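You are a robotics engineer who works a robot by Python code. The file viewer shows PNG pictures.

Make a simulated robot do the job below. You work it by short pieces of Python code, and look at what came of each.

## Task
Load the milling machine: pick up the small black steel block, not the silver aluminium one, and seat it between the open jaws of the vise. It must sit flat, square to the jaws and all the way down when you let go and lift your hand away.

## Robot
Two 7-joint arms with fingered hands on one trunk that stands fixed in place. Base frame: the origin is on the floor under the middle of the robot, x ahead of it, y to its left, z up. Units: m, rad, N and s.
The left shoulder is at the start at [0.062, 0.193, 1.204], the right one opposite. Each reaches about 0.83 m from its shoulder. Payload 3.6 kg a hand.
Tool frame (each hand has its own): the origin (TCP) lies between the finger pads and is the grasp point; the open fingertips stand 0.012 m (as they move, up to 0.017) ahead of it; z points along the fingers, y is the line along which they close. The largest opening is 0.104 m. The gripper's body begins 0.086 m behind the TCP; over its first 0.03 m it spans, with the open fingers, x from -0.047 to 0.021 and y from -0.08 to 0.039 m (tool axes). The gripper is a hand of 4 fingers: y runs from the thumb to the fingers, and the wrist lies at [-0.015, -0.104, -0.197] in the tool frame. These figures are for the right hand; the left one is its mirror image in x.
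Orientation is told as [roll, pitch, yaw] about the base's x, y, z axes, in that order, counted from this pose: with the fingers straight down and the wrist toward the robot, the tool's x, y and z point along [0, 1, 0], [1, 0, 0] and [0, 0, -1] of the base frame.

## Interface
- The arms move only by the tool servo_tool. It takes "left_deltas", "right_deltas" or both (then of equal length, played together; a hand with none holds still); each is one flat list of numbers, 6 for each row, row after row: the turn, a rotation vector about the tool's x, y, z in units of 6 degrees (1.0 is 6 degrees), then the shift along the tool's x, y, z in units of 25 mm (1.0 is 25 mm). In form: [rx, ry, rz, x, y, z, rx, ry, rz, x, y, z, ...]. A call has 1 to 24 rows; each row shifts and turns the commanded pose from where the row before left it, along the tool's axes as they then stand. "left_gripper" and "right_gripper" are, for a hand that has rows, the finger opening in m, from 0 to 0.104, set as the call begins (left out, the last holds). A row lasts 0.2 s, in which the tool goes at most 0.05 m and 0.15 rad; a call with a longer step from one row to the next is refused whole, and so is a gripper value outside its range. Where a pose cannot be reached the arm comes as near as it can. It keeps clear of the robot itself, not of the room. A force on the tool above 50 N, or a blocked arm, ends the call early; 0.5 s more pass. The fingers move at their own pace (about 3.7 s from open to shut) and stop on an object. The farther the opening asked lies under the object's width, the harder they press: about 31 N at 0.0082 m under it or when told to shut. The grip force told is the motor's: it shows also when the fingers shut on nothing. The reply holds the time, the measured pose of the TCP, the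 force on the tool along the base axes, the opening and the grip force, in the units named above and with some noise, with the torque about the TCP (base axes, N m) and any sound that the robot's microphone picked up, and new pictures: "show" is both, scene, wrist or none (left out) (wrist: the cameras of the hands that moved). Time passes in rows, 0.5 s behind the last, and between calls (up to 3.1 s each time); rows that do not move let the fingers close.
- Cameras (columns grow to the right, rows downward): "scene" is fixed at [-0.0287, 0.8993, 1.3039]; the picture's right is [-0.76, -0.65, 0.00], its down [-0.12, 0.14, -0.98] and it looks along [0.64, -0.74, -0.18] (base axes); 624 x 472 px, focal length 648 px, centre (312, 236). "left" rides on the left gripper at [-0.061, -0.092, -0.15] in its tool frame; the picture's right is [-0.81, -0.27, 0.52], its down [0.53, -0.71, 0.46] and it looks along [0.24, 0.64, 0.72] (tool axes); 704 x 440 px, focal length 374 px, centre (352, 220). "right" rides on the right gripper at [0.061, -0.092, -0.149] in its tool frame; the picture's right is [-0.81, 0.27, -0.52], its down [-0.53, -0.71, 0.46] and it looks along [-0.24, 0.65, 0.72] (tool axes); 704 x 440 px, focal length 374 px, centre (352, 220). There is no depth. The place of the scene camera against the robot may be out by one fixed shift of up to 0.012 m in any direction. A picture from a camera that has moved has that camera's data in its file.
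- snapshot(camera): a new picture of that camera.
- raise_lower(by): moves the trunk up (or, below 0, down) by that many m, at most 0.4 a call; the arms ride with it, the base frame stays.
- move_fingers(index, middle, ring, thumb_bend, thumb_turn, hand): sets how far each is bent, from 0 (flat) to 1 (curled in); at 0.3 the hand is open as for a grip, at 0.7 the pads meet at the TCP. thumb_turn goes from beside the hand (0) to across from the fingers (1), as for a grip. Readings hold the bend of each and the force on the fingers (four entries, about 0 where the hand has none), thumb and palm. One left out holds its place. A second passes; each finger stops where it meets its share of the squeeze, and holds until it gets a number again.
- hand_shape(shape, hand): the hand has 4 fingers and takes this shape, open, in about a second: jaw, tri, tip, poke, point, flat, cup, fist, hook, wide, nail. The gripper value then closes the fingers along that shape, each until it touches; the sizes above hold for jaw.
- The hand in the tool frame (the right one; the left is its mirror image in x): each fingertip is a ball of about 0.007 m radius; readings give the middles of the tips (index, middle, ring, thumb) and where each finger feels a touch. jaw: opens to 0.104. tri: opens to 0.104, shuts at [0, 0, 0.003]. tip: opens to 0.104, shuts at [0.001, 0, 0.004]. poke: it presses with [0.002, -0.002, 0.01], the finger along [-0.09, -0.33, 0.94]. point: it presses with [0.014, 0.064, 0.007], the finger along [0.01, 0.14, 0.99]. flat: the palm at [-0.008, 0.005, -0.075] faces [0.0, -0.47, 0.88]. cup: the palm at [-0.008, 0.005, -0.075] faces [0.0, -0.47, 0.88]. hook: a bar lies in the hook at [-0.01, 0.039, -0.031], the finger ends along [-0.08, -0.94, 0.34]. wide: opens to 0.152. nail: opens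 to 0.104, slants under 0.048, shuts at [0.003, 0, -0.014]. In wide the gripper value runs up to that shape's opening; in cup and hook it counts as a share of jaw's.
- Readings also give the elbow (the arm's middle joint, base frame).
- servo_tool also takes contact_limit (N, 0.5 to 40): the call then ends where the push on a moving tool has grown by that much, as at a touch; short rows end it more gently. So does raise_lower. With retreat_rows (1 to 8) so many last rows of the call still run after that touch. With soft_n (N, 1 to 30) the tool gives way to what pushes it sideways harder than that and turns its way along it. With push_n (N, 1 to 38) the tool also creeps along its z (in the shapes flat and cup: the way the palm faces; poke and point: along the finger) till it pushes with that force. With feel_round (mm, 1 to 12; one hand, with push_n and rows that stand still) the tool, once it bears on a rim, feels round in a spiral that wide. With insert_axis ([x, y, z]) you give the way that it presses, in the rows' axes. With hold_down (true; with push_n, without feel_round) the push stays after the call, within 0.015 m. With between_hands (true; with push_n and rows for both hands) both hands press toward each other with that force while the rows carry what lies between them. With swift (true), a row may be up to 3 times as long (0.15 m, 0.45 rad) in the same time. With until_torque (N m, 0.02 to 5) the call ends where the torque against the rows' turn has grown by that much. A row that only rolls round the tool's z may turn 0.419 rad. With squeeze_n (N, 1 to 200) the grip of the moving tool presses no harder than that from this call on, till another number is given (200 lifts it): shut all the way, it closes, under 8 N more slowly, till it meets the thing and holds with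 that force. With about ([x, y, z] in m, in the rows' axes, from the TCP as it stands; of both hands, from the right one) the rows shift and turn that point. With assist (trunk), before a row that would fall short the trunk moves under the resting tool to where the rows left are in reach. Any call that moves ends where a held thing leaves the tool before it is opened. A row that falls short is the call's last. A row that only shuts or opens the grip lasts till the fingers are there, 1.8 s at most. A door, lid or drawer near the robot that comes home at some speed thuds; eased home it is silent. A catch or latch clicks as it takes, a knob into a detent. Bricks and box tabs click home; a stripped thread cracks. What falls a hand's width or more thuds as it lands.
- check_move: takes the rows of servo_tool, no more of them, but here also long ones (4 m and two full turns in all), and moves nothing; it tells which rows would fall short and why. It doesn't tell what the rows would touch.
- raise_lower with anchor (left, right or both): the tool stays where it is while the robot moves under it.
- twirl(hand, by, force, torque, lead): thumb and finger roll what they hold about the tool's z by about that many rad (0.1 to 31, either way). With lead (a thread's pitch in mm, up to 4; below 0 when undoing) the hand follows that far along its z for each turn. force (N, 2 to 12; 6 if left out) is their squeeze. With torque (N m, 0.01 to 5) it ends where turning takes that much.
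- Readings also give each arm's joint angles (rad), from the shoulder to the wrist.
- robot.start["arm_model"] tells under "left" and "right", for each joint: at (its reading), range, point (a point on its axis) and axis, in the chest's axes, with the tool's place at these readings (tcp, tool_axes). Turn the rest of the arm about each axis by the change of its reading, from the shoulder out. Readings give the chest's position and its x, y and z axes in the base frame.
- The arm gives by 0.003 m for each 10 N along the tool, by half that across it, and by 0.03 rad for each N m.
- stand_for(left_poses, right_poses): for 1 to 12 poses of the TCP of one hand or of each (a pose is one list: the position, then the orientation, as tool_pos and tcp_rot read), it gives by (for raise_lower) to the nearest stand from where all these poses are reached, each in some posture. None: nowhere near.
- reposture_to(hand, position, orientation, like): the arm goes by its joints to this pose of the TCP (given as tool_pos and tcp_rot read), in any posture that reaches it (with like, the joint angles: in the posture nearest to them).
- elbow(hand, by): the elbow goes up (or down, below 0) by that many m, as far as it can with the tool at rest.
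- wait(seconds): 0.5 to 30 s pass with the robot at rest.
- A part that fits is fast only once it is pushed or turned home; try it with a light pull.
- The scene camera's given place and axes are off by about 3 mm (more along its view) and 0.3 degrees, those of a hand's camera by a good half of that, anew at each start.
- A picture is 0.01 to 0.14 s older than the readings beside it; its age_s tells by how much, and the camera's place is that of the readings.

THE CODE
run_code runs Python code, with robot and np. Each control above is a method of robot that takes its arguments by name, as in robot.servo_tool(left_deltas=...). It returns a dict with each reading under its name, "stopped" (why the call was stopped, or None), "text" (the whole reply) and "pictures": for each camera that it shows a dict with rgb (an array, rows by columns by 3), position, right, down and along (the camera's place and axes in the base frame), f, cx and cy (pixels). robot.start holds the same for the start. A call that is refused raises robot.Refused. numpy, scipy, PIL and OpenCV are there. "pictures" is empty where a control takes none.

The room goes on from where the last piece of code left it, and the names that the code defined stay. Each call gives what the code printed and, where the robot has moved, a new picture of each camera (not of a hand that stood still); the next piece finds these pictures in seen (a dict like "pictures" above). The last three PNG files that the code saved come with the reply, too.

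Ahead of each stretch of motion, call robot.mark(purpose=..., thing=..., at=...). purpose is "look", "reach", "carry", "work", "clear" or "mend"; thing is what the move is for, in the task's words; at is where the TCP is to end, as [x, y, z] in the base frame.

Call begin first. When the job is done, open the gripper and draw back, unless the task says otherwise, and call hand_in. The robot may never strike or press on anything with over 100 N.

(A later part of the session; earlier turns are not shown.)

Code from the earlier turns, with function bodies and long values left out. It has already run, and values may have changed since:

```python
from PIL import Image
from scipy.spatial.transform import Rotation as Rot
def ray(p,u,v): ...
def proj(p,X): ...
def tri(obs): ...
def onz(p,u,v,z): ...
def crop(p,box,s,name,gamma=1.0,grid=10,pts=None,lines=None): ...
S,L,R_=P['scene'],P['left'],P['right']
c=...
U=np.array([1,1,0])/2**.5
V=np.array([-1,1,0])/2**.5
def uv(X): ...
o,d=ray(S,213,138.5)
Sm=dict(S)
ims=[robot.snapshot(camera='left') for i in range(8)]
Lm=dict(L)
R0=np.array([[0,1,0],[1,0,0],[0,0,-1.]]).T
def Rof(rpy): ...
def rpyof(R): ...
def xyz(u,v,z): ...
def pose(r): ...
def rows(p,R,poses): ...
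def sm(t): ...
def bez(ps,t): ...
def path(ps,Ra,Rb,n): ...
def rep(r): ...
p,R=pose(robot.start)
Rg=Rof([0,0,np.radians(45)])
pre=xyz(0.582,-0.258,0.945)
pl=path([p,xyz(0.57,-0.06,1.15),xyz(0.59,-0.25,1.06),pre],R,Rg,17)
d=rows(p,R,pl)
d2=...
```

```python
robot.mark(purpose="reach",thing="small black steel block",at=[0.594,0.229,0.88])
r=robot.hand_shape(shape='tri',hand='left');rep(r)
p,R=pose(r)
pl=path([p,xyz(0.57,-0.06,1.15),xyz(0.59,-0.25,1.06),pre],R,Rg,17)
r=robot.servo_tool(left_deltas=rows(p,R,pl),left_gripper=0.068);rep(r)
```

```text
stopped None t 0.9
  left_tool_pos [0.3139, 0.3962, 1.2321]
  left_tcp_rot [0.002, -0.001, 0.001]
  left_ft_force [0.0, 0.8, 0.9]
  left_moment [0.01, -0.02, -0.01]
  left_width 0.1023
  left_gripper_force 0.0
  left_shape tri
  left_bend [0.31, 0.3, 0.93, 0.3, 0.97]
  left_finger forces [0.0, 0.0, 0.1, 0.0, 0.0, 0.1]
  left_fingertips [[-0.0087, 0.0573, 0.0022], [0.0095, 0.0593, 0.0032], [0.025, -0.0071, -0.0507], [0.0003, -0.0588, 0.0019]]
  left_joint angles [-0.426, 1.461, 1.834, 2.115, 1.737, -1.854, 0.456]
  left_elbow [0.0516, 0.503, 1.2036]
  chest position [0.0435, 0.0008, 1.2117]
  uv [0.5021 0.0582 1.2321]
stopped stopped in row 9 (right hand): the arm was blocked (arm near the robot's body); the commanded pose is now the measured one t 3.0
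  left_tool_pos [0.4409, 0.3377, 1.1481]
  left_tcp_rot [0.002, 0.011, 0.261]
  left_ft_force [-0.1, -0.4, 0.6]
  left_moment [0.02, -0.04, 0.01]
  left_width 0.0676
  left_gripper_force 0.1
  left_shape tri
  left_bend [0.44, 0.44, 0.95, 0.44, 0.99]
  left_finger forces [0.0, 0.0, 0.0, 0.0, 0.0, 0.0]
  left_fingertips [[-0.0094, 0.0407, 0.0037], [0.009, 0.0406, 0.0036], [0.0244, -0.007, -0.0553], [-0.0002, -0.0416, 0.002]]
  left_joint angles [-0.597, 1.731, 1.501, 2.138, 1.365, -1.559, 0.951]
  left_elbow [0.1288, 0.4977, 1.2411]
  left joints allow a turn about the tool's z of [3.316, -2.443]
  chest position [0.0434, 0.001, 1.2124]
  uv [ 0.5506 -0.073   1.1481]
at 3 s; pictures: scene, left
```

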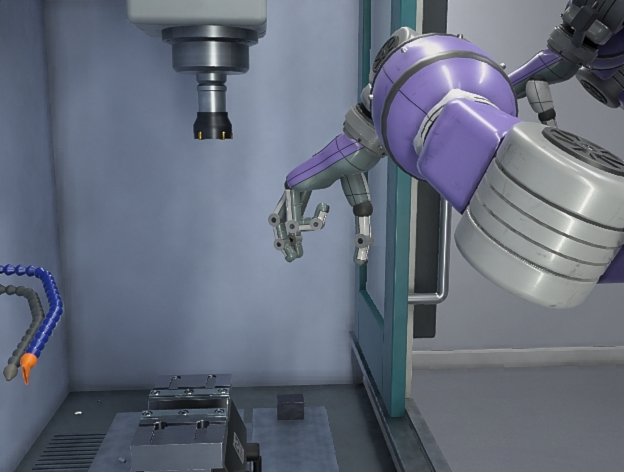

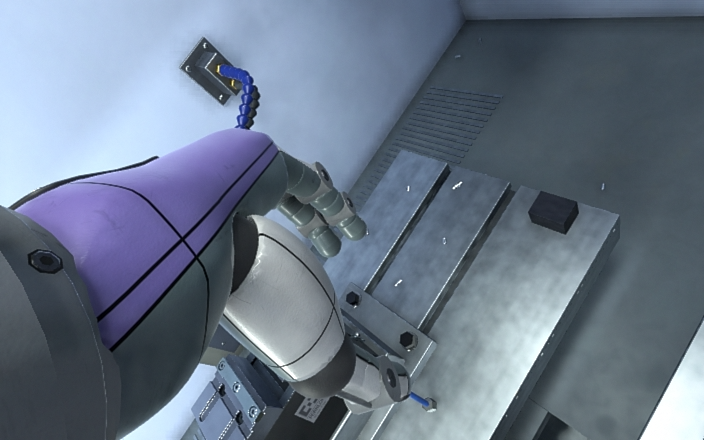

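```python
print(r['text']); P1=dict(seen)
s=robot.snapshot(camera='right');print(s['text']);print({k:v for k,v in s['pictures']['right'].items() if k!='rgb'})
Image.fromarray(s['pictures']['right']['rgb']).save('a.png')
crop(seen['left'],(170,330,330,440),8,'b.png',0.8)
```

```text
t: 3.0
left_tool_pos: [0.4409, 0.3377, 1.1481]
left_tcp_rot: [0.002, 0.011, 0.261]
left_ft_force: [-0.1, -0.4, 0.6]
left_moment: [0.02, -0.04, 0.01]
left_width: 0.0676
left_gripper_force: 0.1
left_shape: tri
left_bend: [0.44, 0.44, 0.95, 0.44, 0.99]
left_finger forces: [0.0, 0.0, 0.0, 0.0, 0.0, 0.0]
left_fingertips: [[-0.0094, 0.0407, 0.0037], [0.009, 0.0406, 0.0036], [0.0244, -0.007, -0.0553], [-0.0002, -0.0416, 0.002]]
left_joint angles: [-0.597, 1.731, 1.501, 2.138, 1.365, -1.559, 0.951]
left_elbow: [0.1288, 0.4977, 1.2411]
right_tool_pos: [0.3528, 0.0402, 1.2546]
right_tcp_rot: [-0.001, -0.002, 0.001]
right_ft_force: [0.3, 2.0, 0.0]
right_moment: [-0.02, -0.02, -0.01]
right_width: 0.1039
right_gripper_force: 0.0
right_shape: jaw
right_bend: [0.3, 0.3, 0.3, 0.3, 0.97]
right_finger forces: [0.0, 0.1, 0.0, 0.0, 0.0, 0.1]
right_fingertips: [[0.0061, 0.058, 0.0024], [-0.0111, 0.0591, 0.004], [-0.0278, 0.0589, -0.0004], [0.0001, -0.0593, 0.0022]]
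right_joint angles: [2.576, 0.26, -1.208, 1.977, -1.503, 1.915, -1.426]
right_elbow: [0.3166, -0.2477, 1.3798]
left joints allow a turn about the tool's z of: [3.316, -2.443]
trunk travel left (down, up): [-0.435, 0.101]
chest position: [0.0434, 0.001, 1.2124]
chest axes: [[0.9069, -0.0002, -0.4213], [0.0001, 1.0, -0.0003], [0.4213, 0.0002, 0.9069]]
stops so far: 1
stopped in row 9 (right hand): the arm was blocked (arm near the robot's body); the commanded pose is now the measured one
taken
{'position': array([0.2593, 0.1025, 1.4038]), 'right': array([ 0.2747, -0.8092,  0.5195]), 'down': array([-0.7107, -0.5348, -0.4572]), 'along': array([ 0.6476, -0.2436, -0.722 ]), 'f': 373.7, 'cx': 352.0, 'cy': 220.0, 'age_s': 0.032}
at 3 s; pictures: a.png, b.png
```

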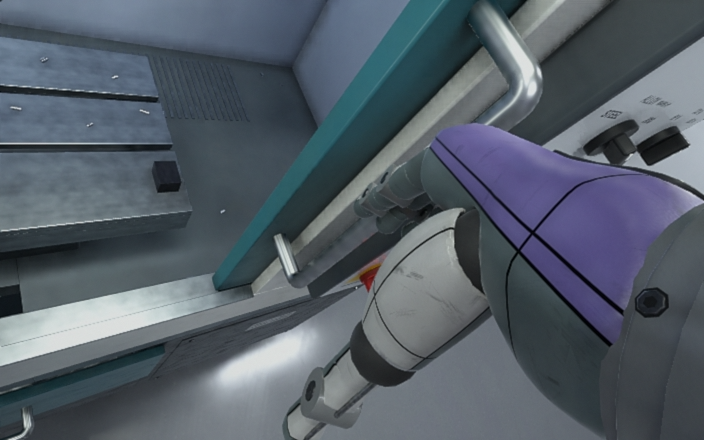

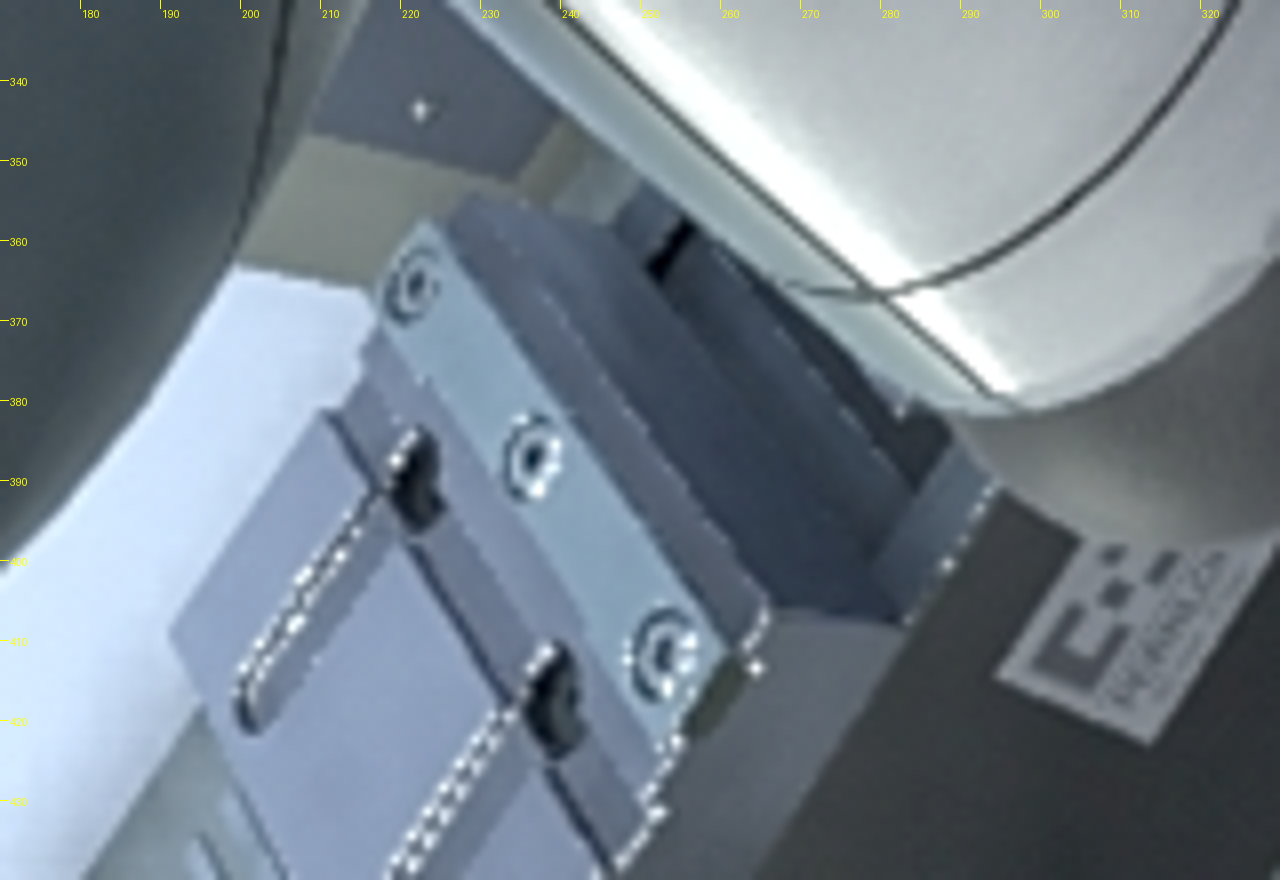

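```python
L1=P1['left']
for k,o in {'n1':[(L1,252.8,411.8),(S,219.3,411.5)],'n2':[(L1,236.5,387.2),(S,183.5,412.5)],'n3':[(L1,221.5,365.5),(S,147,413.3)],'jD':[(L1,260.5,411.5),(S,226.7,408)],'jB':[(L1,222.7,357.3),(S,141.8,410.3)],'nB':[(L1,191,409),(S,130.5,445.6)]}.items():
    X,e=tri(o);print(k,uv(X),e)
print(uv(onz(L1,266,406,1.025)),uv(onz(L1,229,354.5,1.025)))
p,R=pose(r)
pl=path([p,xyz(0.585,-0.17,1.09),xyz(0.585,-0.25,1.02),pre],R,Rg,13)
d=rows(p,R,pl)
print(robot.check_move(left_deltas=d)['text'])
print(robot.check_move(left_deltas=d,right_deltas=[0.]*len(d))['text'])
for dd in ([0,0,0,0,-.4,0],[0,0,0,0,.4,0],[0,0,0,.4,0,0],[0,0,0,-.4,0,0],[0,0,0,0,0,.4],[0,0,0,0,0,-.4]):
    print(dd,robot.check_move(right_deltas=dd)['text'].split('\n')[0])
crop(L1,(515,180,595,245),12,'b.png',0.6)
```

```text
n1 [0.6626 0.0726 1.0275] [array([0.4, 0.5]), array([-0.5, -0.3])]
n2 [0.6961 0.0726 1.0274] [array([0.1, 0.1]), array([-0.2, -0.1])]
n3 [0.73   0.0729 1.0277] [array([-0.1, -0.1]), array([0. , 0.1])]
jD [0.6557 0.0666 1.0278] [array([0.2, 0.2]), array([-0.3, -0.2])]
jB [0.7357 0.0671 1.028 ] [array([-0.3, -0.3]), array([0.3, 0.3])]
nB [0.7349 0.1264 1.0236] [array([-0.1, -0.1]), array([0.1, 0.1])]
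[0.6565 0.0613 1.025 ] [0.7329 0.0616 1.025 ]
every row is in reach
left fingertips at the last pose, as now bent (base frame): [[0.631, 0.253, 0.942], [0.618, 0.266, 0.942], [0.573, 0.243, 1.001], [0.566, 0.201, 0.943]]
every row is in reach
left fingertips at the last pose, as now bent (base frame): [[0.631, 0.253, 0.942], [0.618, 0.266, 0.942], [0.573, 0.243, 1.001], [0.566, 0.201, 0.943]]
right fingertips at the last pose, as now bent (base frame): [[0.411, 0.047, 1.252], [0.412, 0.03, 1.251], [0.412, 0.013, 1.255], [0.294, 0.04, 1.253]]
[0, 0, 0, 0, -0.4, 0] right hand would fall short: row 1 (row 1: the arm would meet the robot's body; short by 0.01 m and 0.0 rad; the last pose is in reach with the trunk moved by 0.05 m; with assist the robot looks for a place from which the rows are in reach)
[0, 0, 0, 0, 0.4, 0] every row is in reach
[0, 0, 0, 0.4, 0, 0] every row is in reach
[0, 0, 0, -0.4, 0, 0] right hand would fall short: row 1 (row 1: the arm would meet the robot's body; short by 0.009 m and 0.0 rad; the last pose is in reach with the trunk moved by 0.05 m; with assist the robot looks for a place from which the rows are in reach)
[0, 0, 0, 0, 0, 0.4] every row is in reach
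[0, 0, 0, 0, 0, -0.4] right hand would fall short: row 1 (row 1: the arm would meet the robot's body; short by 0.01 m and 0.0 rad; the last pose is in reach with the trunk moved by 0.05 m; with assist the robot looks for a place from which the rows are in reach)
at 3 s; pictures: scene, b.png
```

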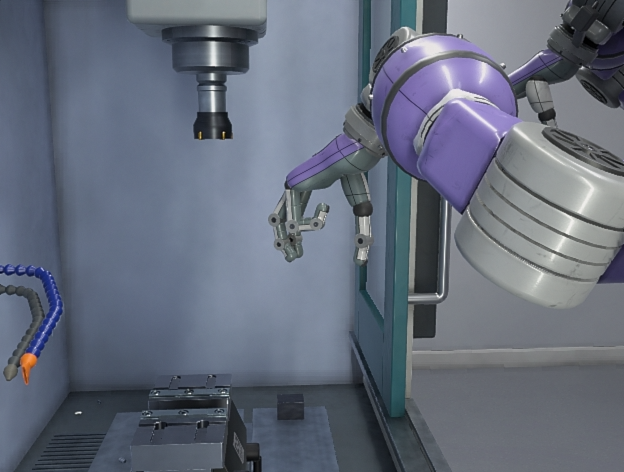

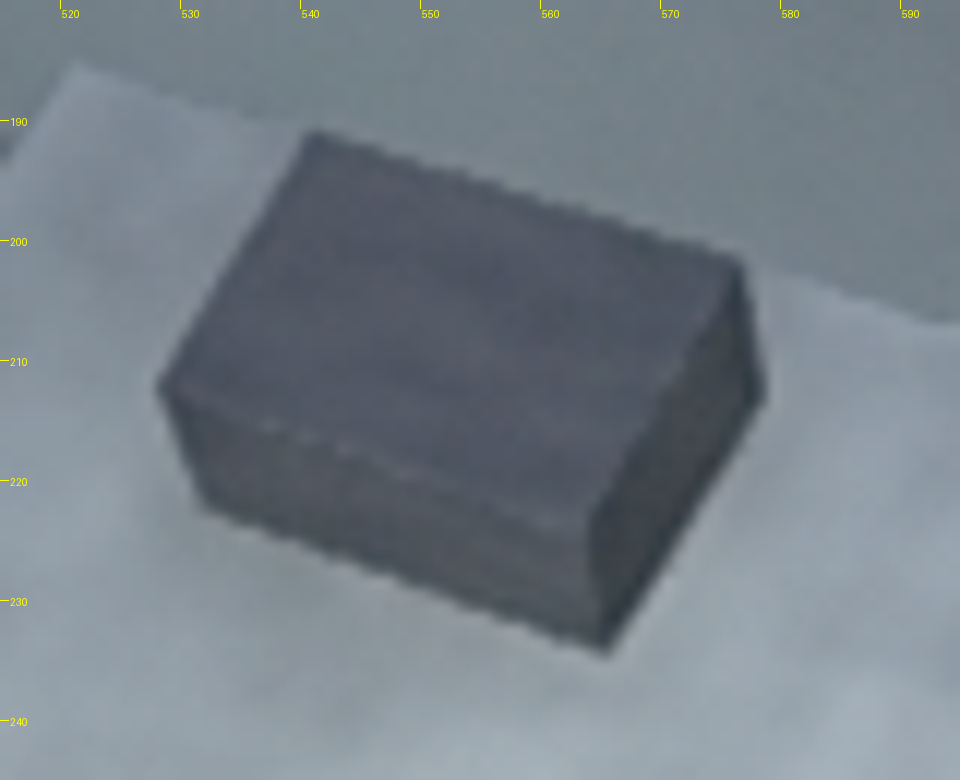

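```python
n=len(d)//6
dr=[]
for i in range(1,n+1):
    s_=sm(min(i/5,1))-sm(min((i-1)/5,1)); dr+=[0,0,0,0.48*s_,0,0.8*s_]
t=robot.check_move(left_deltas=d,right_deltas=dr)['text'];print(t)
if t.startswith('every'):
    robot.mark(purpose="reach",thing="small black steel block",at=[0.594,0.229,0.88])
    r=robot.servo_tool(left_deltas=d,right_deltas=dr);rep(r);print(r['right_tool_pos'])
```

```text
every row is in reach
left fingertips at the last pose, as now bent (base frame): [[0.631, 0.253, 0.942], [0.618, 0.266, 0.942], [0.573, 0.243, 1.001], [0.566, 0.201, 0.943]]
right fingertips at the last pose, as now bent (base frame): [[0.411, 0.059, 1.232], [0.412, 0.042, 1.231], [0.412, 0.025, 1.235], [0.294, 0.052, 1.232]]
stopped None t 6.0
  left_tool_pos [0.5968, 0.2323, 0.9466]
  left_tcp_rot [0.003, 0.001, 0.786]
  left_ft_force [0.1, -0.2, 0.1]
  left_moment [0.01, 0.02, -0.01]
  left_width 0.0676
  left_gripper_force 0.0
  left_shape tri
  left_bend [0.44, 0.44, 0.95, 0.44, 0.99]
  left_finger forces [0.1, 0.1, 0.0, 0.1, 0.0, 0.0]
  left_fingertips [[-0.0094, 0.0407, 0.0037], [0.009, 0.0406, 0.0036], [0.0244, -0.007, -0.0553], [-0.0002, -0.0416, 0.002]]
  left_joint angles [-0.99, 2.464, 1.164, 1.627, 1.023, -1.393, 1.859]
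  left_elbow [0.3218, 0.3653, 1.2317]
  left joints allow a turn about the tool's z of [2.443, -0.349]
  chest position [0.0443, -0.0002, 1.2131]
  uv [ 0.5863 -0.2577  0.9466]
[0.3527, 0.0521, 1.2349]
at 6 s; pictures: scene, right, left
```

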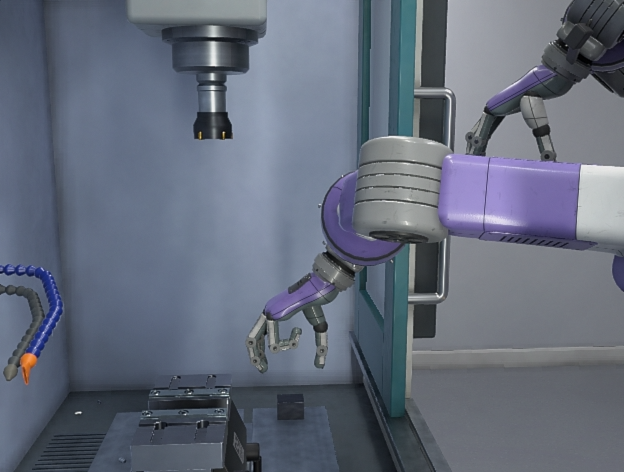

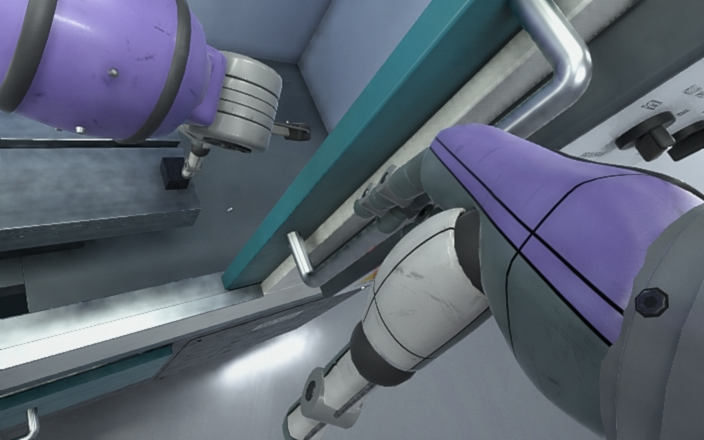

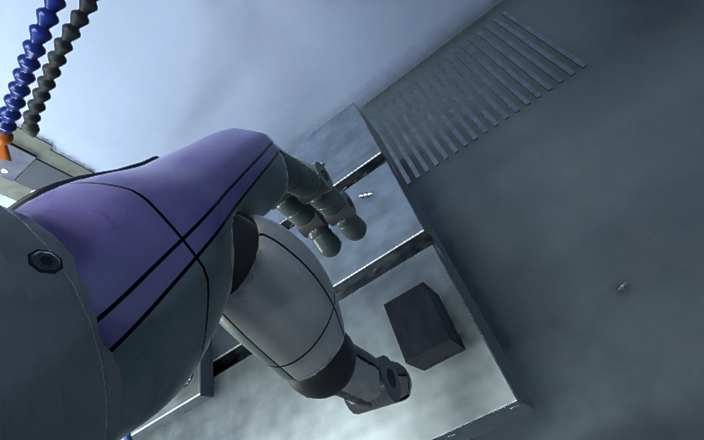

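```python
def avg(cam,n=8):
    ims=[robot.snapshot(camera=cam)['pictures'][cam] for i in range(n)]
    o=dict(ims[-1]);o['rgb']=np.mean([i['rgb'] for i in ims],0)
    for k in ('position','right','down','along'): o[k]=np.mean([i[k] for i in ims],0)
    return o
r2=r;P2=dict(seen);L2=avg('left');S2=avg('scene');R2=avg('right',4)
print(L2['position'],P2['left']['position'],L2['along'],P2['left']['along'])
crop(L2,(370,270,480,380),10,'a.png',0.55,grid=5)
crop(S2,(235,300,345,430),8,'b.png',0.7,grid=5)
```

```text
[0.5753 0.1239 1.0956] [0.5753 0.1239 1.0956] [ 0.2822  0.6282 -0.725 ] [ 0.2822  0.6282 -0.725 ]
at 6 s; pictures: a.png, b.png
```

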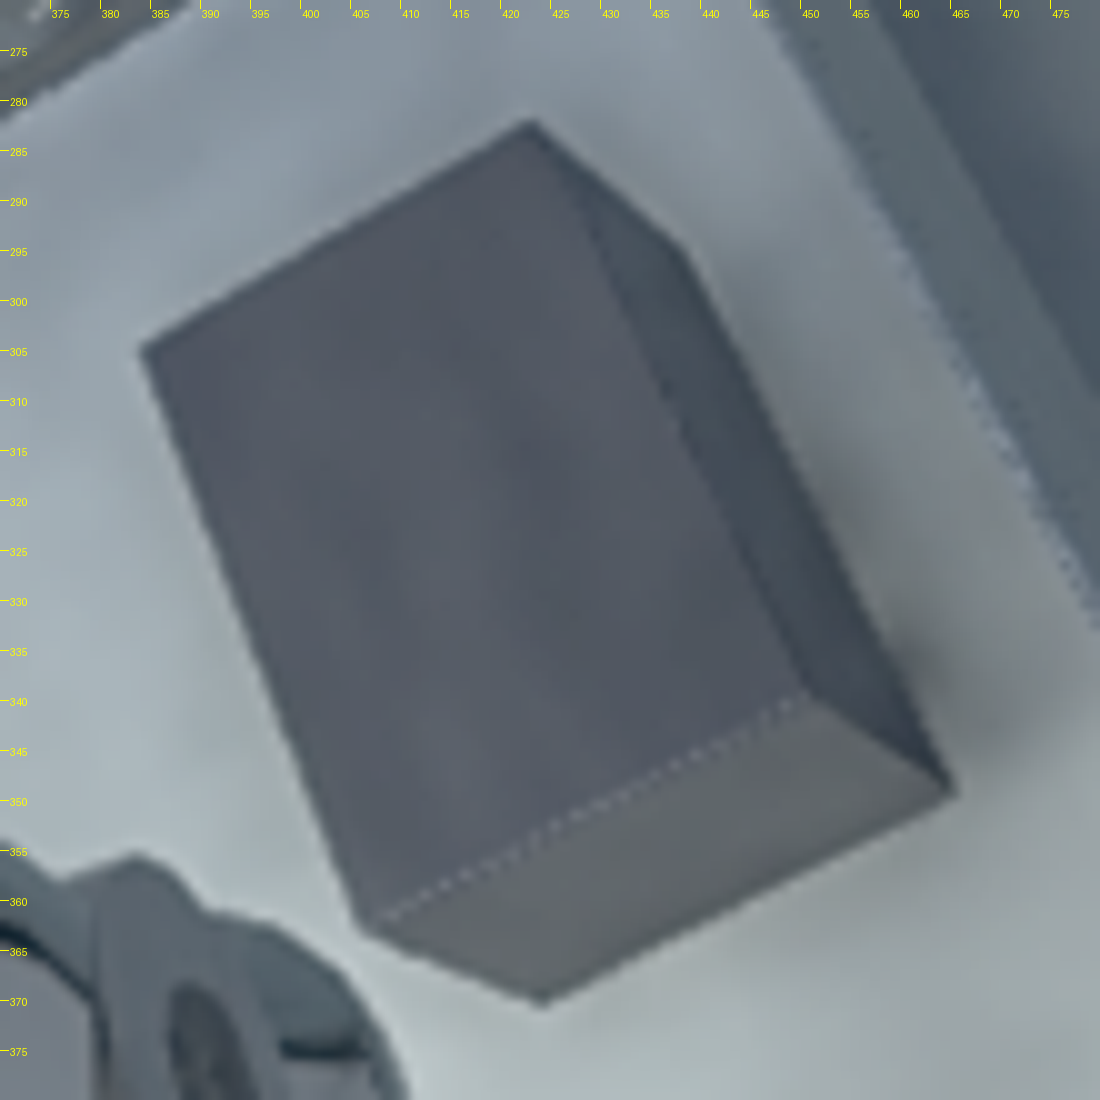

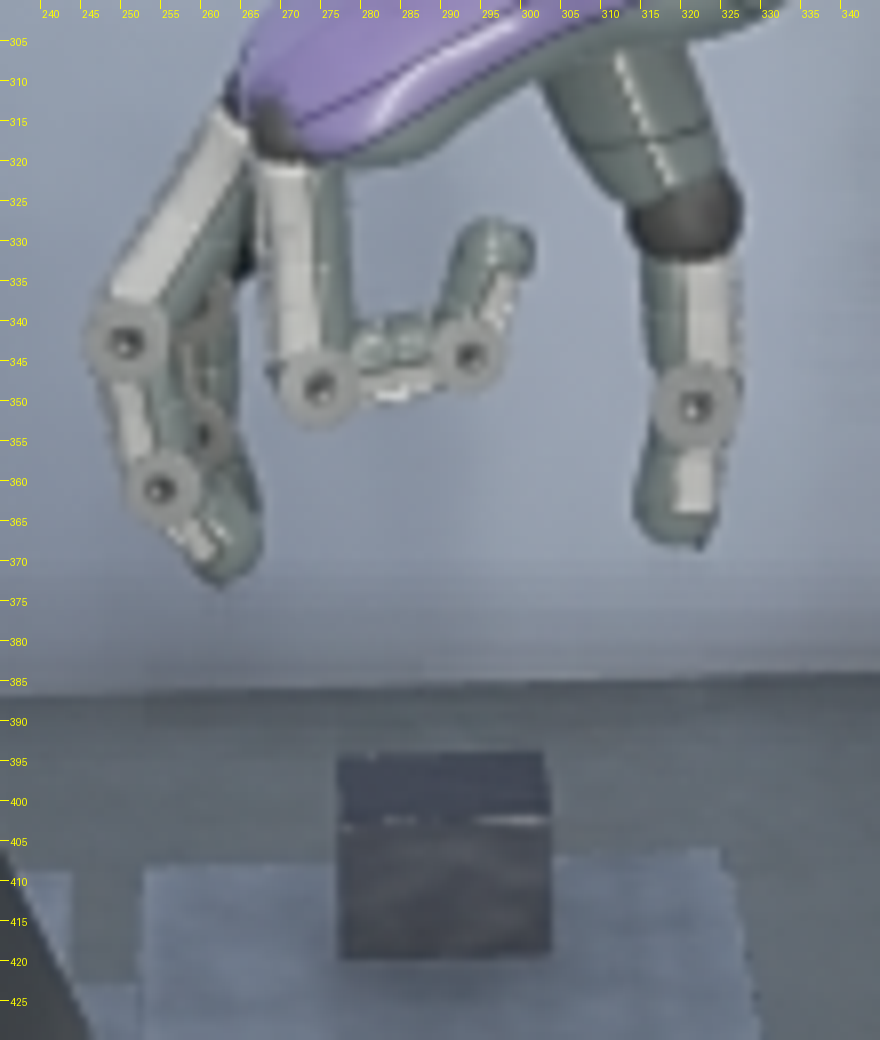

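```python
from scipy.optimize import least_squares
def adj(p,e):
    M=np.array([p['right'],p['down'],p['along']]).T
    M2=M@Rot.from_rotvec(e[3:]).as_matrix()
    o=dict(p);o['position']=p['position']+M@e[:3];o['right'],o['down'],o['along']=M2.T
    return o
def corner(b,k):
    # b: u,v,ztop,yaw,L,W,H
    a=(1 if k[2]=='B' else -1)*b[4]/2;c_=(1 if k[1]=='N' else -1)*b[5]/2
    return xyz(b[0]+a*np.cos(b[3])-c_*np.sin(b[3]),b[1]+a*np.sin(b[3])+c_*np.cos(b[3]),b[2]-(b[6] if k[0]=='b' else 0))
cams={'S':(S,'s'),'L0':(L,'l'),'L1':(L1,'l'),'L2':(L2,'l'),'R0':(R_,'r')}
bobs={'L0':dict(tFB=(496.2,147),tFD=(522.7,147),tND=(517.7,164),tNB=(491.7,163.3),bNB=(495.5,172),bND=(521.2,173.5),bFD=(526,157)),
'R0':dict(tNB=(153.3,161.2),tFB=(174.6,161),tFD=(180.8,182.5),tND=(159.3,183.8),bND=(156.5,192.8),bFD=(177.6,191.3),bNB=(151,170.5)),
'S':dict(tNB=(277.1,402.9),tND=(303.9,402.3),tFB=(277.1,394.3),tFD=(302.8,393.9),bNB=(277.4,419.9),bND=(303.9,419.4)),
'L1':dict(tFB=(540.6,190.5),tFD=(576.8,201.3),tND=(564,224.2),tNB=(527.9,212),bNB=(531.7,222.3),bND=(565.7,234.8),bFD=(578.8,213)),
'L2':dict(tNB=(383.8,304.6),tFB=(423.2,281.6),tFD=(451.3,339),tND=(405.7,363.2),bFB=(438.4,294.7),bFD=(465.8,349.6),bND=(424.2,370.8))}
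pobs={'farD':[('L0',370.3,249),('S',231.3,374)],'farB':[('L0',323.5,239),('S',159,375.5)],'s1':[('L0',348.5,288),('S',222.5,391)],'iD':[('L0',350.5,298.5),('S',228,398.5)],
'n1':[('L1',252.8,411.8),('S',219.3,411.5)],'n2':[('L1',236.5,387.2),('S',183.5,412.5)],'n3':[('L1',221.5,365.5),('S',147,413.3)],'jD':[('L1',260.5,411.5),('S',226.7,408)],'jB':[('L1',222.7,357.3),('S',141.8,410.3)],
'lab2':[('L0',375.7,336.7),('S',243.3,464),('L1',313.7,423.3)],'lab3':[('L0',361.2,330),('L1',294.2,414.5)],
'tc':[('L0',553,151),('R0',191.8,210.5),('S',324.9,406),('L1',620,215),('L2',518,401.5)]}
pk=list(pobs)
def unpack(x):
    E={'s':x[0:6],'l':x[6:12],'r':x[12:18]}
    return E,x[18:25],x[25:25+3*len(pk)].reshape(-1,3),x[25+3*len(pk):].reshape(-1,6)
def res(x):
    E,b,pts,J=unpack(x);C={k:adj(adj(c_,E[t]),J[i]*(t!='s')) for i,(k,(c_,t)) in enumerate(cams.items())};o=[]
    for k,ob in bobs.items():
        for n_,q in ob.items(): o+=list((proj(C[k],corner(b,n_))-q)/0.4)
    for X,k in zip(pts,pk):
        for cn,u_,v_ in pobs[k]: o+=list((proj(C[cn],X)-(u_,v_))/0.6)
    o+=list(E['s'][:3]/0.006)+list(E['s'][3:]/0.005)
    for t in 'lr': o+=list(E[t][:3]/0.0017)+list(E[t][3:]/0.003)
    o+=list((J[:,:3]/0.0004).ravel())+list((J[:,3:]/0.001).ravel())
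    return np.array(o)
x0=np.r_[np.zeros(18),[0.583,-0.257,0.89,0,0.039,0.03,0.026],np.concatenate([tri([(cams[a][0],b_,c_) for a,b_,c_ in pobs[k]])[0] for k in pk]),np.zeros(6*len(cams))]
sol=least_squares(res,x0,x_scale=0.001);E,b,pts,J=unpack(sol.x)
sd=np.sqrt(np.diag(np.linalg.inv(sol.jac.T@sol.jac)))
print(sol.cost,len(sol.fun),E,b,sd[18:25])
for k,X in zip(pk,pts):print(k,uv(X))
p,R=pose(r2)
for f in r2['left_fingertips']: print(proj(adj(S,E['s']),p+R@f),proj(S,p+R@f),proj(adj(L2,E['l']),p+R@f))
```

```text
15.749187692943117 172 {'s': array([-0.0025,  0.0038, -0.0024,  0.0022, -0.0024, -0.0029]), 'l': array([-0.0001,  0.0002,  0.0004, -0.0001, -0.0011,  0.0029]), 'r': array([ 0.0011, -0.0002,  0.0001,  0.0002,  0.0022, -0.0006])} [ 0.5864 -0.2613  0.884  -0.0002  0.0396  0.0301  0.027 ] [0.0011 0.0011 0.0019 0.0037 0.0002 0.0002 0.0003]
farD [ 0.66   -0.0261  1.0213]
farB [ 0.739  -0.0255  1.0219]
s1 [0.6659 0.0278 1.0249]
iD [0.6598 0.0384 1.0214]
n1 [0.666  0.0748 1.0248]
n2 [0.6997 0.0747 1.0247]
n3 [0.7338 0.075  1.025 ]
jD [0.659  0.0687 1.0251]
jB [0.7395 0.0691 1.0252]
lab2 [0.6443 0.0655 0.964 ]
lab3 [0.6553 0.0658 0.9836]
tc [ 0.5303 -0.2889  0.8569]
[262.849  360.5898] [259.8814 362.1619] [353.3562 224.0929]
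[262.8598 365.0758] [259.8723 366.7105] [327.1508 241.3685]
[295.5179 329.327 ] [292.4602 330.8551] [237.3315 291.9832]
[318.0468 360.4095] [315.1943 361.8075] [388.5628 375.4495]
at 6 s; pictures: none, as the robot has not moved
```

```python
p,R=pose(r2)
fobs=[(p+R@r2['left_fingertips'][1],(262.3,367.3)),(p+R@r2['left_fingertips'][2],(296.5,331.5)),(p+R@r2['left_fingertips'][3],(318.7,362.5))]
def res2(x):
    E=unpack(x)[0];C=adj(S,E['s'])
    return np.r_[res(x),np.concatenate([(proj(C,X)-q)/1.0 for X,q in fobs])]
sol=least_squares(res2,sol.x,x_scale=0.001);E,b,pts,J=unpack(sol.x);print(sol.cost,E,b)
for k,X in zip(pk,pts):print(k,uv(X))
g=xyz(b[0],b[1],b[2]-0.0085);print(g)
assert abs(b[0]-0.586)<0.003 and abs(b[1]+0.261)<0.003 and abs(b[2]-0.886)<0.003
robot.mark(purpose="reach",thing="small black steel block",at=[float(x) for x in g])
r=robot.servo_tool(left_deltas=rows(p,R,path([p,g+[0,0,0.03],g],R,Rg,7)),left_gripper=0.058);rep(r)
r3=r
```

```text
17.68890704698329 {'s': array([-0.0028,  0.0023, -0.0017,  0.0032, -0.0026, -0.0034]), 'l': array([-0.0009, -0.001 , -0.0005,  0.0008, -0.0015,  0.0026]), 'r': array([ 0.0014, -0.0009,  0.0002,  0.0014,  0.0027,  0.    ])} [ 0.5867 -0.2617  0.8867 -0.0003  0.0395  0.03    0.0269]
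farD [ 0.6602 -0.0268  1.0235]
farB [ 0.7392 -0.0261  1.024 ]
s1 [0.6661 0.0271 1.0271]
iD [0.6601 0.0377 1.0235]
n1 [0.6662 0.0739 1.0269]
n2 [0.6999 0.0739 1.0267]
n3 [0.734  0.0742 1.027 ]
jD [0.6592 0.0679 1.0272]
jB [0.7397 0.0683 1.0272]
lab2 [0.6446 0.0646 0.9661]
lab3 [0.6557 0.0651 0.9856]
tc [ 0.5308 -0.2891  0.8597]
[0.5999 0.2298 0.8782]
stopped None t 7.8
  left_tool_pos [0.5995, 0.229, 0.8774]
  left_tcp_rot [0.003, 0.001, 0.786]
  left_ft_force [-1.2, 0.3, 0.0]
  left_moment [0.02, 0.01, -0.02]
  left_width 0.0572
  left_gripper_force 0.0
  left_shape tri
  left_bend [0.48, 0.48, 0.95, 0.48, 1.0]
  left_finger forces [0.1, 0.0, 0.1, 0.1, 0.1, 0.1]
  left_fingertips [[-0.0086, 0.0362, 0.0039], [0.0095, 0.0364, 0.0042], [0.0244, -0.007, -0.0553], [-0.0002, -0.0371, 0.0031]]
  left_joint angles [-1.11, 2.525, 1.108, 1.534, 0.941, -1.288, 1.936]
  left_elbow [0.3308, 0.3552, 1.1969]
  left joints allow a turn about the tool's z of [1.047, -0.175]
  chest position [0.0442, -0.0003, 1.2131]
  uv [ 0.5858 -0.262   0.8774]
at 8 s; pictures: scene, left
```

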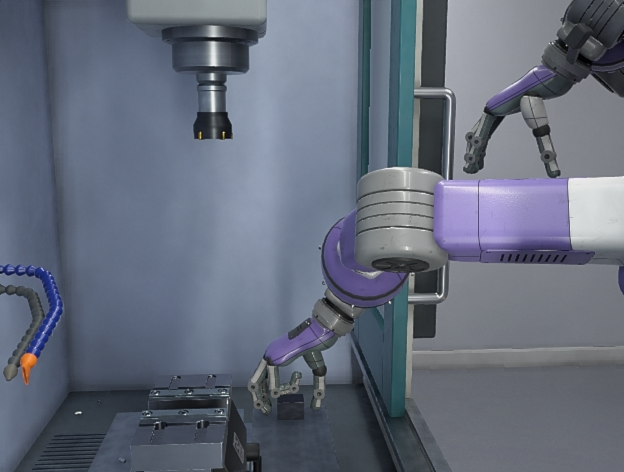

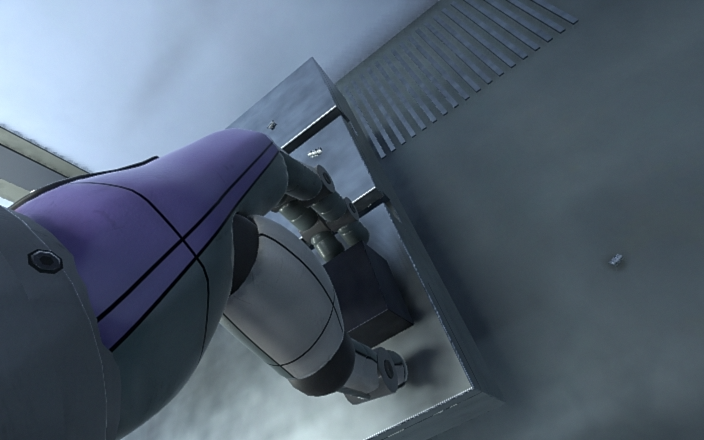

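```python
L3=avg('left');S3=avg('scene')
names=[a+b_+c_ for a in 'tb' for b_ in 'NF' for c_ in 'BD']
C=adj(L3,E['l'])
crop(L3,(300,200,440,410),5,'a.png',0.5,pts=[proj(C,corner(b,k)) for k in names])
C=adj(S3,E['s'])
crop(S3,(240,360,340,430),10,'b.png',0.6,pts=[proj(C,corner(b,k)) for k in names])
```

```text
at 8 s; pictures: a.png, b.png
```

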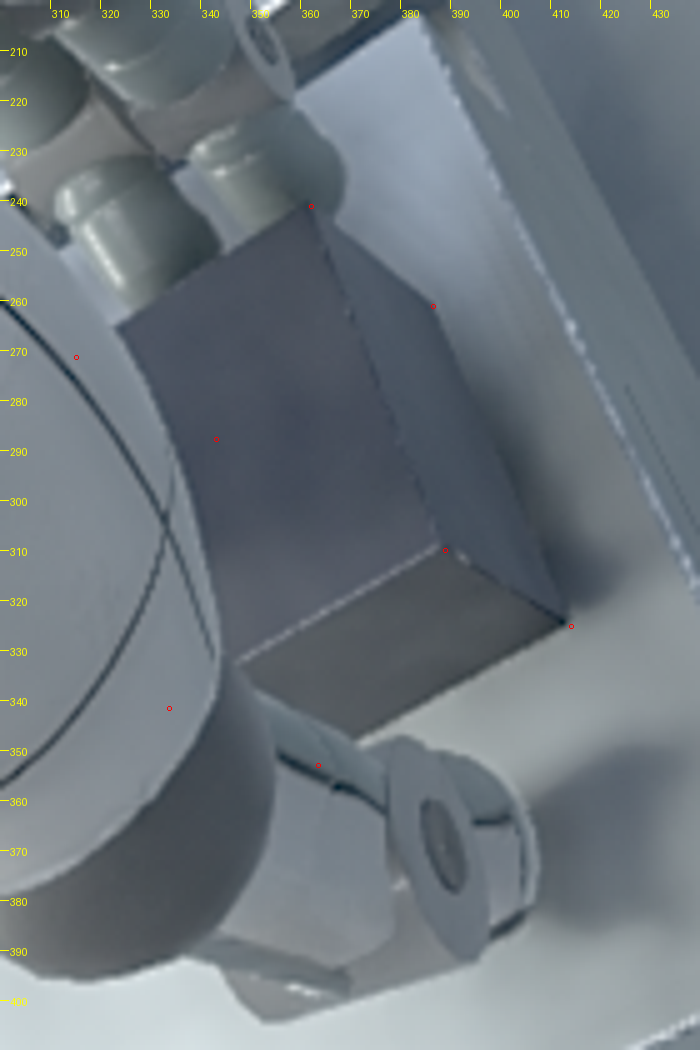

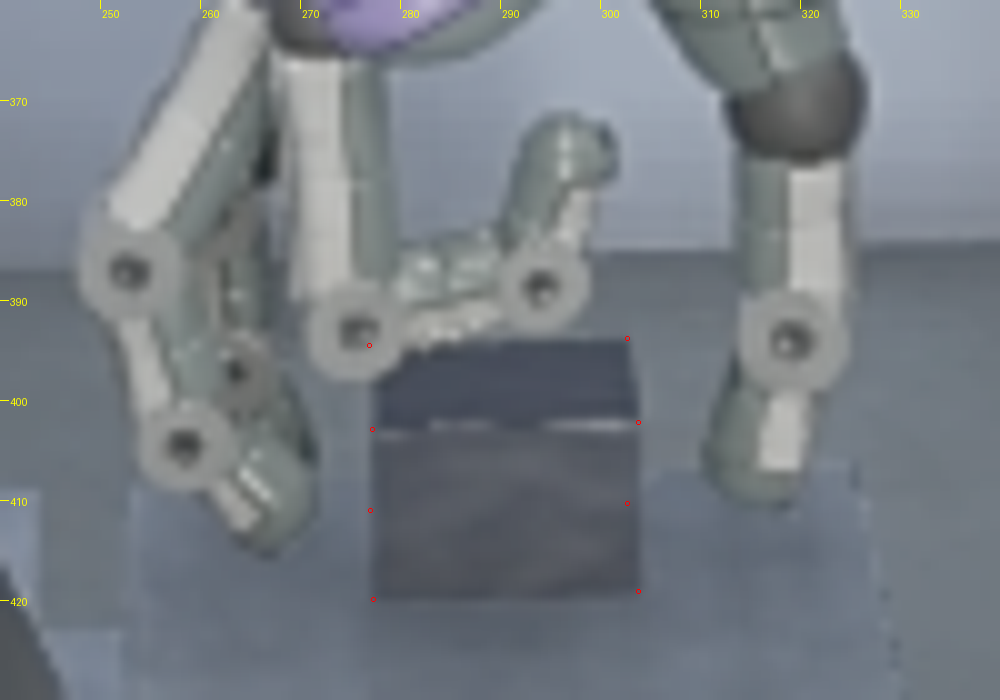

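```python
r=robot.servo_tool(left_deltas=[0.]*6,left_gripper=0.0,squeeze_n=20);rep(r);r4=r
L4=avg('left');S4=avg('scene')
C=adj(L4,E['l'])
crop(L4,(300,200,440,410),5,'a.png',0.5,pts=[proj(C,corner(b,k)) for k in names])
C=adj(S4,E['s'])
crop(S4,(240,360,340,430),10,'b.png',0.6,pts=[proj(C,corner(b,k)) for k in names])
```

```text
stopped None t 9.5
  left_tool_pos [0.5996, 0.2289, 0.8772]
  left_tcp_rot [0.004, 0.001, 0.784]
  left_ft_force [0.2, -0.1, 0.6]
  left_mean force [0.4, 0.17, -0.08]
  left_moment [0.02, -0.04, 0.0]
  left_width 0.0342
  left_gripper_force 20.3
  left_shape tri
  left_bend [0.57, 0.57, 0.98, 0.56, 1.0]
  left_finger forces [10.2, 9.2, 0.0, 0.0, 19.4, 0.0]
  left_fingertips [[-0.0085, 0.0241, 0.0039], [0.0089, 0.0239, 0.0032], [0.0247, -0.0069, -0.0599], [-0.0008, -0.026, 0.003]]
  left_touch [[-0.0076, 0.0195, 0.0039], [0.0089, 0.0182, 0.0026], None, [-0.0001, -0.0211, 0.0033]]
  left_joint angles [-1.112, 2.525, 1.107, 1.536, 0.941, -1.288, 1.937]
  left_elbow [0.3308, 0.3552, 1.1969]
  left joints allow a turn about the tool's z of [1.047, -0.175]
  chest position [0.0443, -0.0002, 1.2131]
  uv [ 0.5858 -0.2621  0.8772]
at 10 s; pictures: scene, left, a.png, b.png
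```

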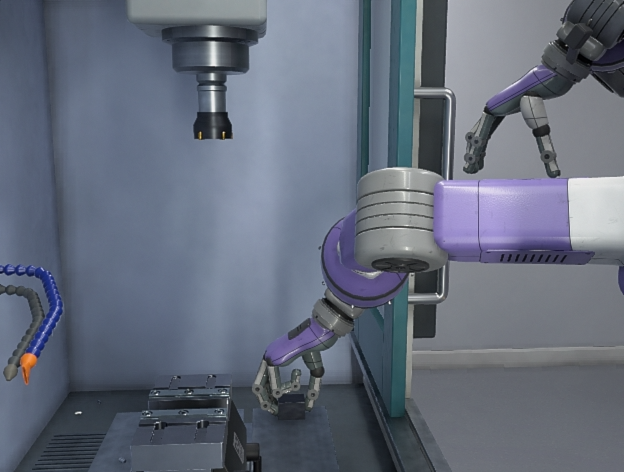

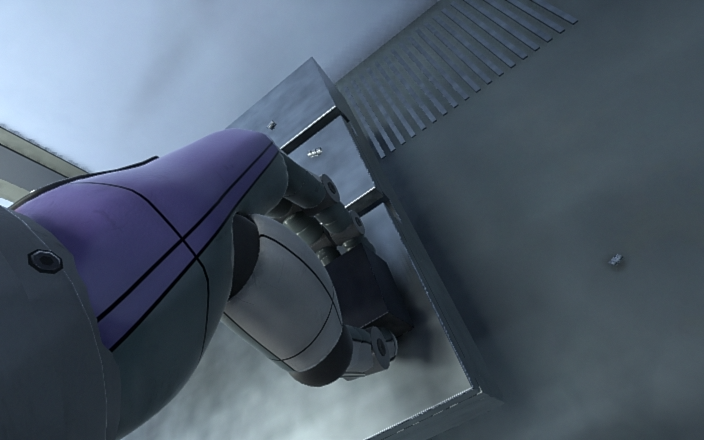

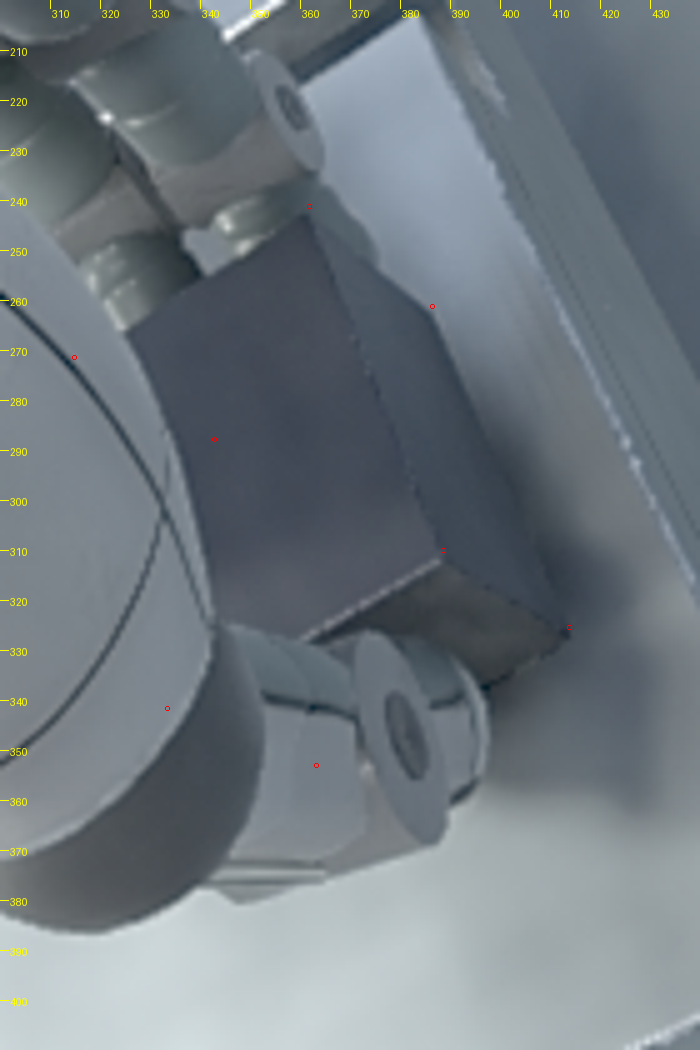

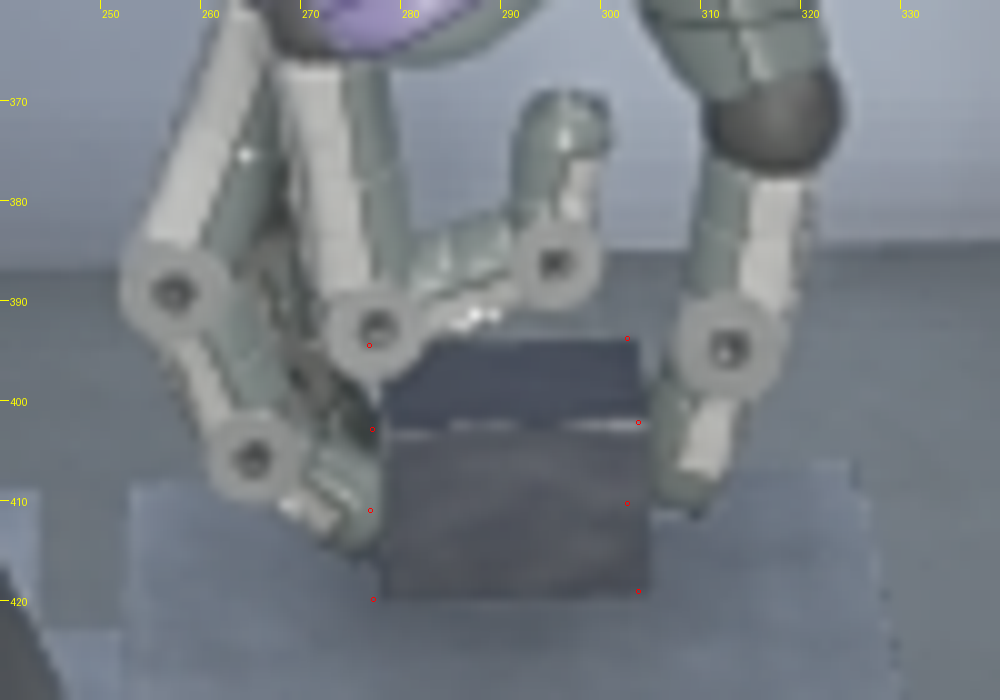

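```python
p,R=pose(r4)
hov=xyz(0.655,0.0505,1.062)
pl=path([p,p+[0,0,0.13],xyz(0.58,-0.10,1.09),xyz(0.595,0.05,1.07),hov],R,Rg,20)
print(np.array([uv(q) for q,_ in pl]))
d=rows(p,R,pl);t=robot.check_move(left_deltas=d)['text'];print(t)
if t.startswith('every'):
    robot.mark(purpose="carry",thing="small black steel block",at=[float(x) for x in xyz(0.70,0.0505,1.041)])
    r=robot.servo_tool(left_deltas=d);rep(r);r5=r
```

```text
[[ 0.5858 -0.2621  0.881 ]
 [ 0.5858 -0.2614  0.8915]
 [ 0.5857 -0.2587  0.9077]
 [ 0.5856 -0.2524  0.928 ]
 [ 0.5854 -0.241   0.9508]
 [ 0.5853 -0.2237  0.9744]
 [ 0.5854 -0.2003  0.9973]
 [ 0.5861 -0.1714  1.0181]
 [ 0.5876 -0.1386  1.0356]
 [ 0.5903 -0.1038  1.0493]
 [ 0.5943 -0.0691  1.0589]
 [ 0.5997 -0.0368  1.0648]
 [ 0.6066 -0.0087  1.0675]
 [ 0.6148  0.0138  1.068 ]
 [ 0.6237  0.0304  1.0671]
 [ 0.6329  0.0412  1.0656]
 [ 0.6414  0.0472  1.0641]
 [ 0.6485  0.0498  1.0629]
 [ 0.6533  0.0504  1.0622]
 [ 0.655   0.0505  1.062 ]]
every row is in reach
left fingertips at the last pose, as now bent (base frame): [[0.448, 0.51, 1.057], [0.436, 0.522, 1.058], [0.402, 0.512, 1.121], [0.407, 0.481, 1.058]]
stopped stopped in row 10 (left hand): the held thing left the tool; the commanded pose is now the measured one t 11.8
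  left_tool_pos [0.5041, 0.3264, 1.0388]
  left_tcp_rot [-0.004, -0.003, 0.781]
  left_ft_force [-1.1, 0.1, 0.2]
  left_moment [-0.01, -0.01, -0.03]
  left_width 0.0108
  left_gripper_force 0.0
  left_shape tri
  left_bend [0.64, 0.65, 0.96, 0.66, 1.0]
  left_finger forces [0.0, 0.0, 0.0, 0.0, 0.1, 0.0]
  left_fingertips [[-0.0075, 0.0138, 0.0042], [0.0084, 0.0131, 0.0044], [0.0245, -0.0072, -0.057], [0.0008, -0.0133, 0.0037]]
  left_joint angles [-0.719, 2.016, 1.175, 2.032, 1.075, -1.541, 1.688]
  left_elbow [0.2108, 0.4593, 1.2577]
  left joints allow a turn about the tool's z of [4.014, -1.745]
  chest position [0.0437, -0.0001, 1.2137]
  uv [ 0.5873 -0.1257  1.0388]
at 12 s; pictures: scene, left
```

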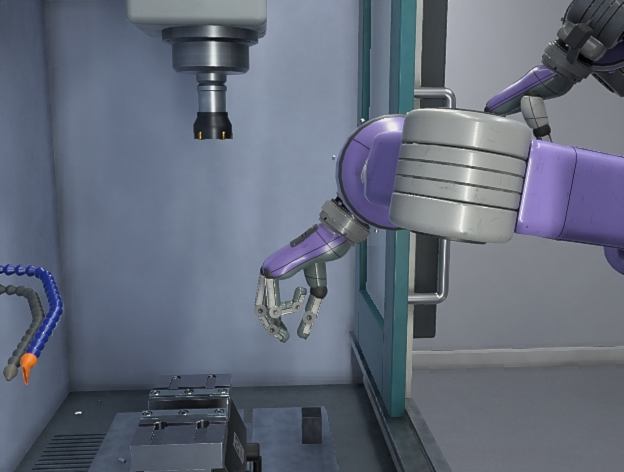

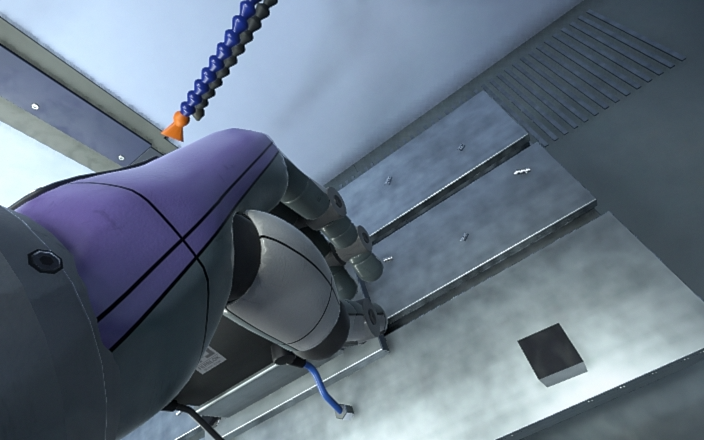

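```python
print(r5['text'])
L5=avg('left');S5=avg('scene');R5=avg('right')
crop(L5,(500,305,610,405),9,'a.png',0.6,grid=5)
crop(S5,(250,390,350,465),11,'b.png',0.6,grid=5)
crop(R5,(0,60,352,330),3,'c.png',0.7,grid=20)
```

```text
t: 11.8
left_tool_pos: [0.5041, 0.3264, 1.0388]
left_tcp_rot: [-0.004, -0.003, 0.781]
left_ft_force: [-1.1, 0.1, 0.2]
left_moment: [-0.01, -0.01, -0.03]
left_width: 0.0108
left_gripper_force: 0.0
left_shape: tri
left_bend: [0.64, 0.65, 0.96, 0.66, 1.0]
left_finger forces: [0.0, 0.0, 0.0, 0.0, 0.1, 0.0]
left_fingertips: [[-0.0075, 0.0138, 0.0042], [0.0084, 0.0131, 0.0044], [0.0245, -0.0072, -0.057], [0.0008, -0.0133, 0.0037]]
left_joint angles: [-0.719, 2.016, 1.175, 2.032, 1.075, -1.541, 1.688]
left_elbow: [0.2108, 0.4593, 1.2577]
right_tool_pos: [0.3521, 0.0522, 1.2349]
right_tcp_rot: [-0.001, -0.002, 0.001]
right_ft_force: [-0.3, 0.3, -0.1]
right_moment: [-0.01, -0.01, 0.02]
right_width: 0.1039
right_gripper_force: 0.1
right_shape: jaw
right_bend: [0.3, 0.3, 0.3, 0.3, 0.97]
right_finger forces: [0.1, 0.0, 0.0, 0.1, 0.0, 0.1]
right_fingertips: [[0.0061, 0.058, 0.0024], [-0.0111, 0.0591, 0.004], [-0.0278, 0.0589, -0.0004], [0.0001, -0.0593, 0.0022]]
right_joint angles: [2.656, 0.26, -1.344, 2.007, -1.47, 1.773, -1.386]
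right_elbow: [0.3029, -0.2483, 1.3966]
left joints allow a turn about the tool's z of: [4.014, -1.745]
trunk travel left (down, up): [-0.436, 0.1]
chest position: [0.0437, -0.0001, 1.2137]
chest axes: [[0.9075, -0.0003, -0.42], [0.0002, 1.0, -0.0004], [0.42, 0.0003, 0.9075]]
heard: thud
stops so far: 1
stopped in row 10 (left hand): the held thing left the tool; the commanded pose is now the measured one
at 12 s; pictures: a.png, b.png, c.png
```

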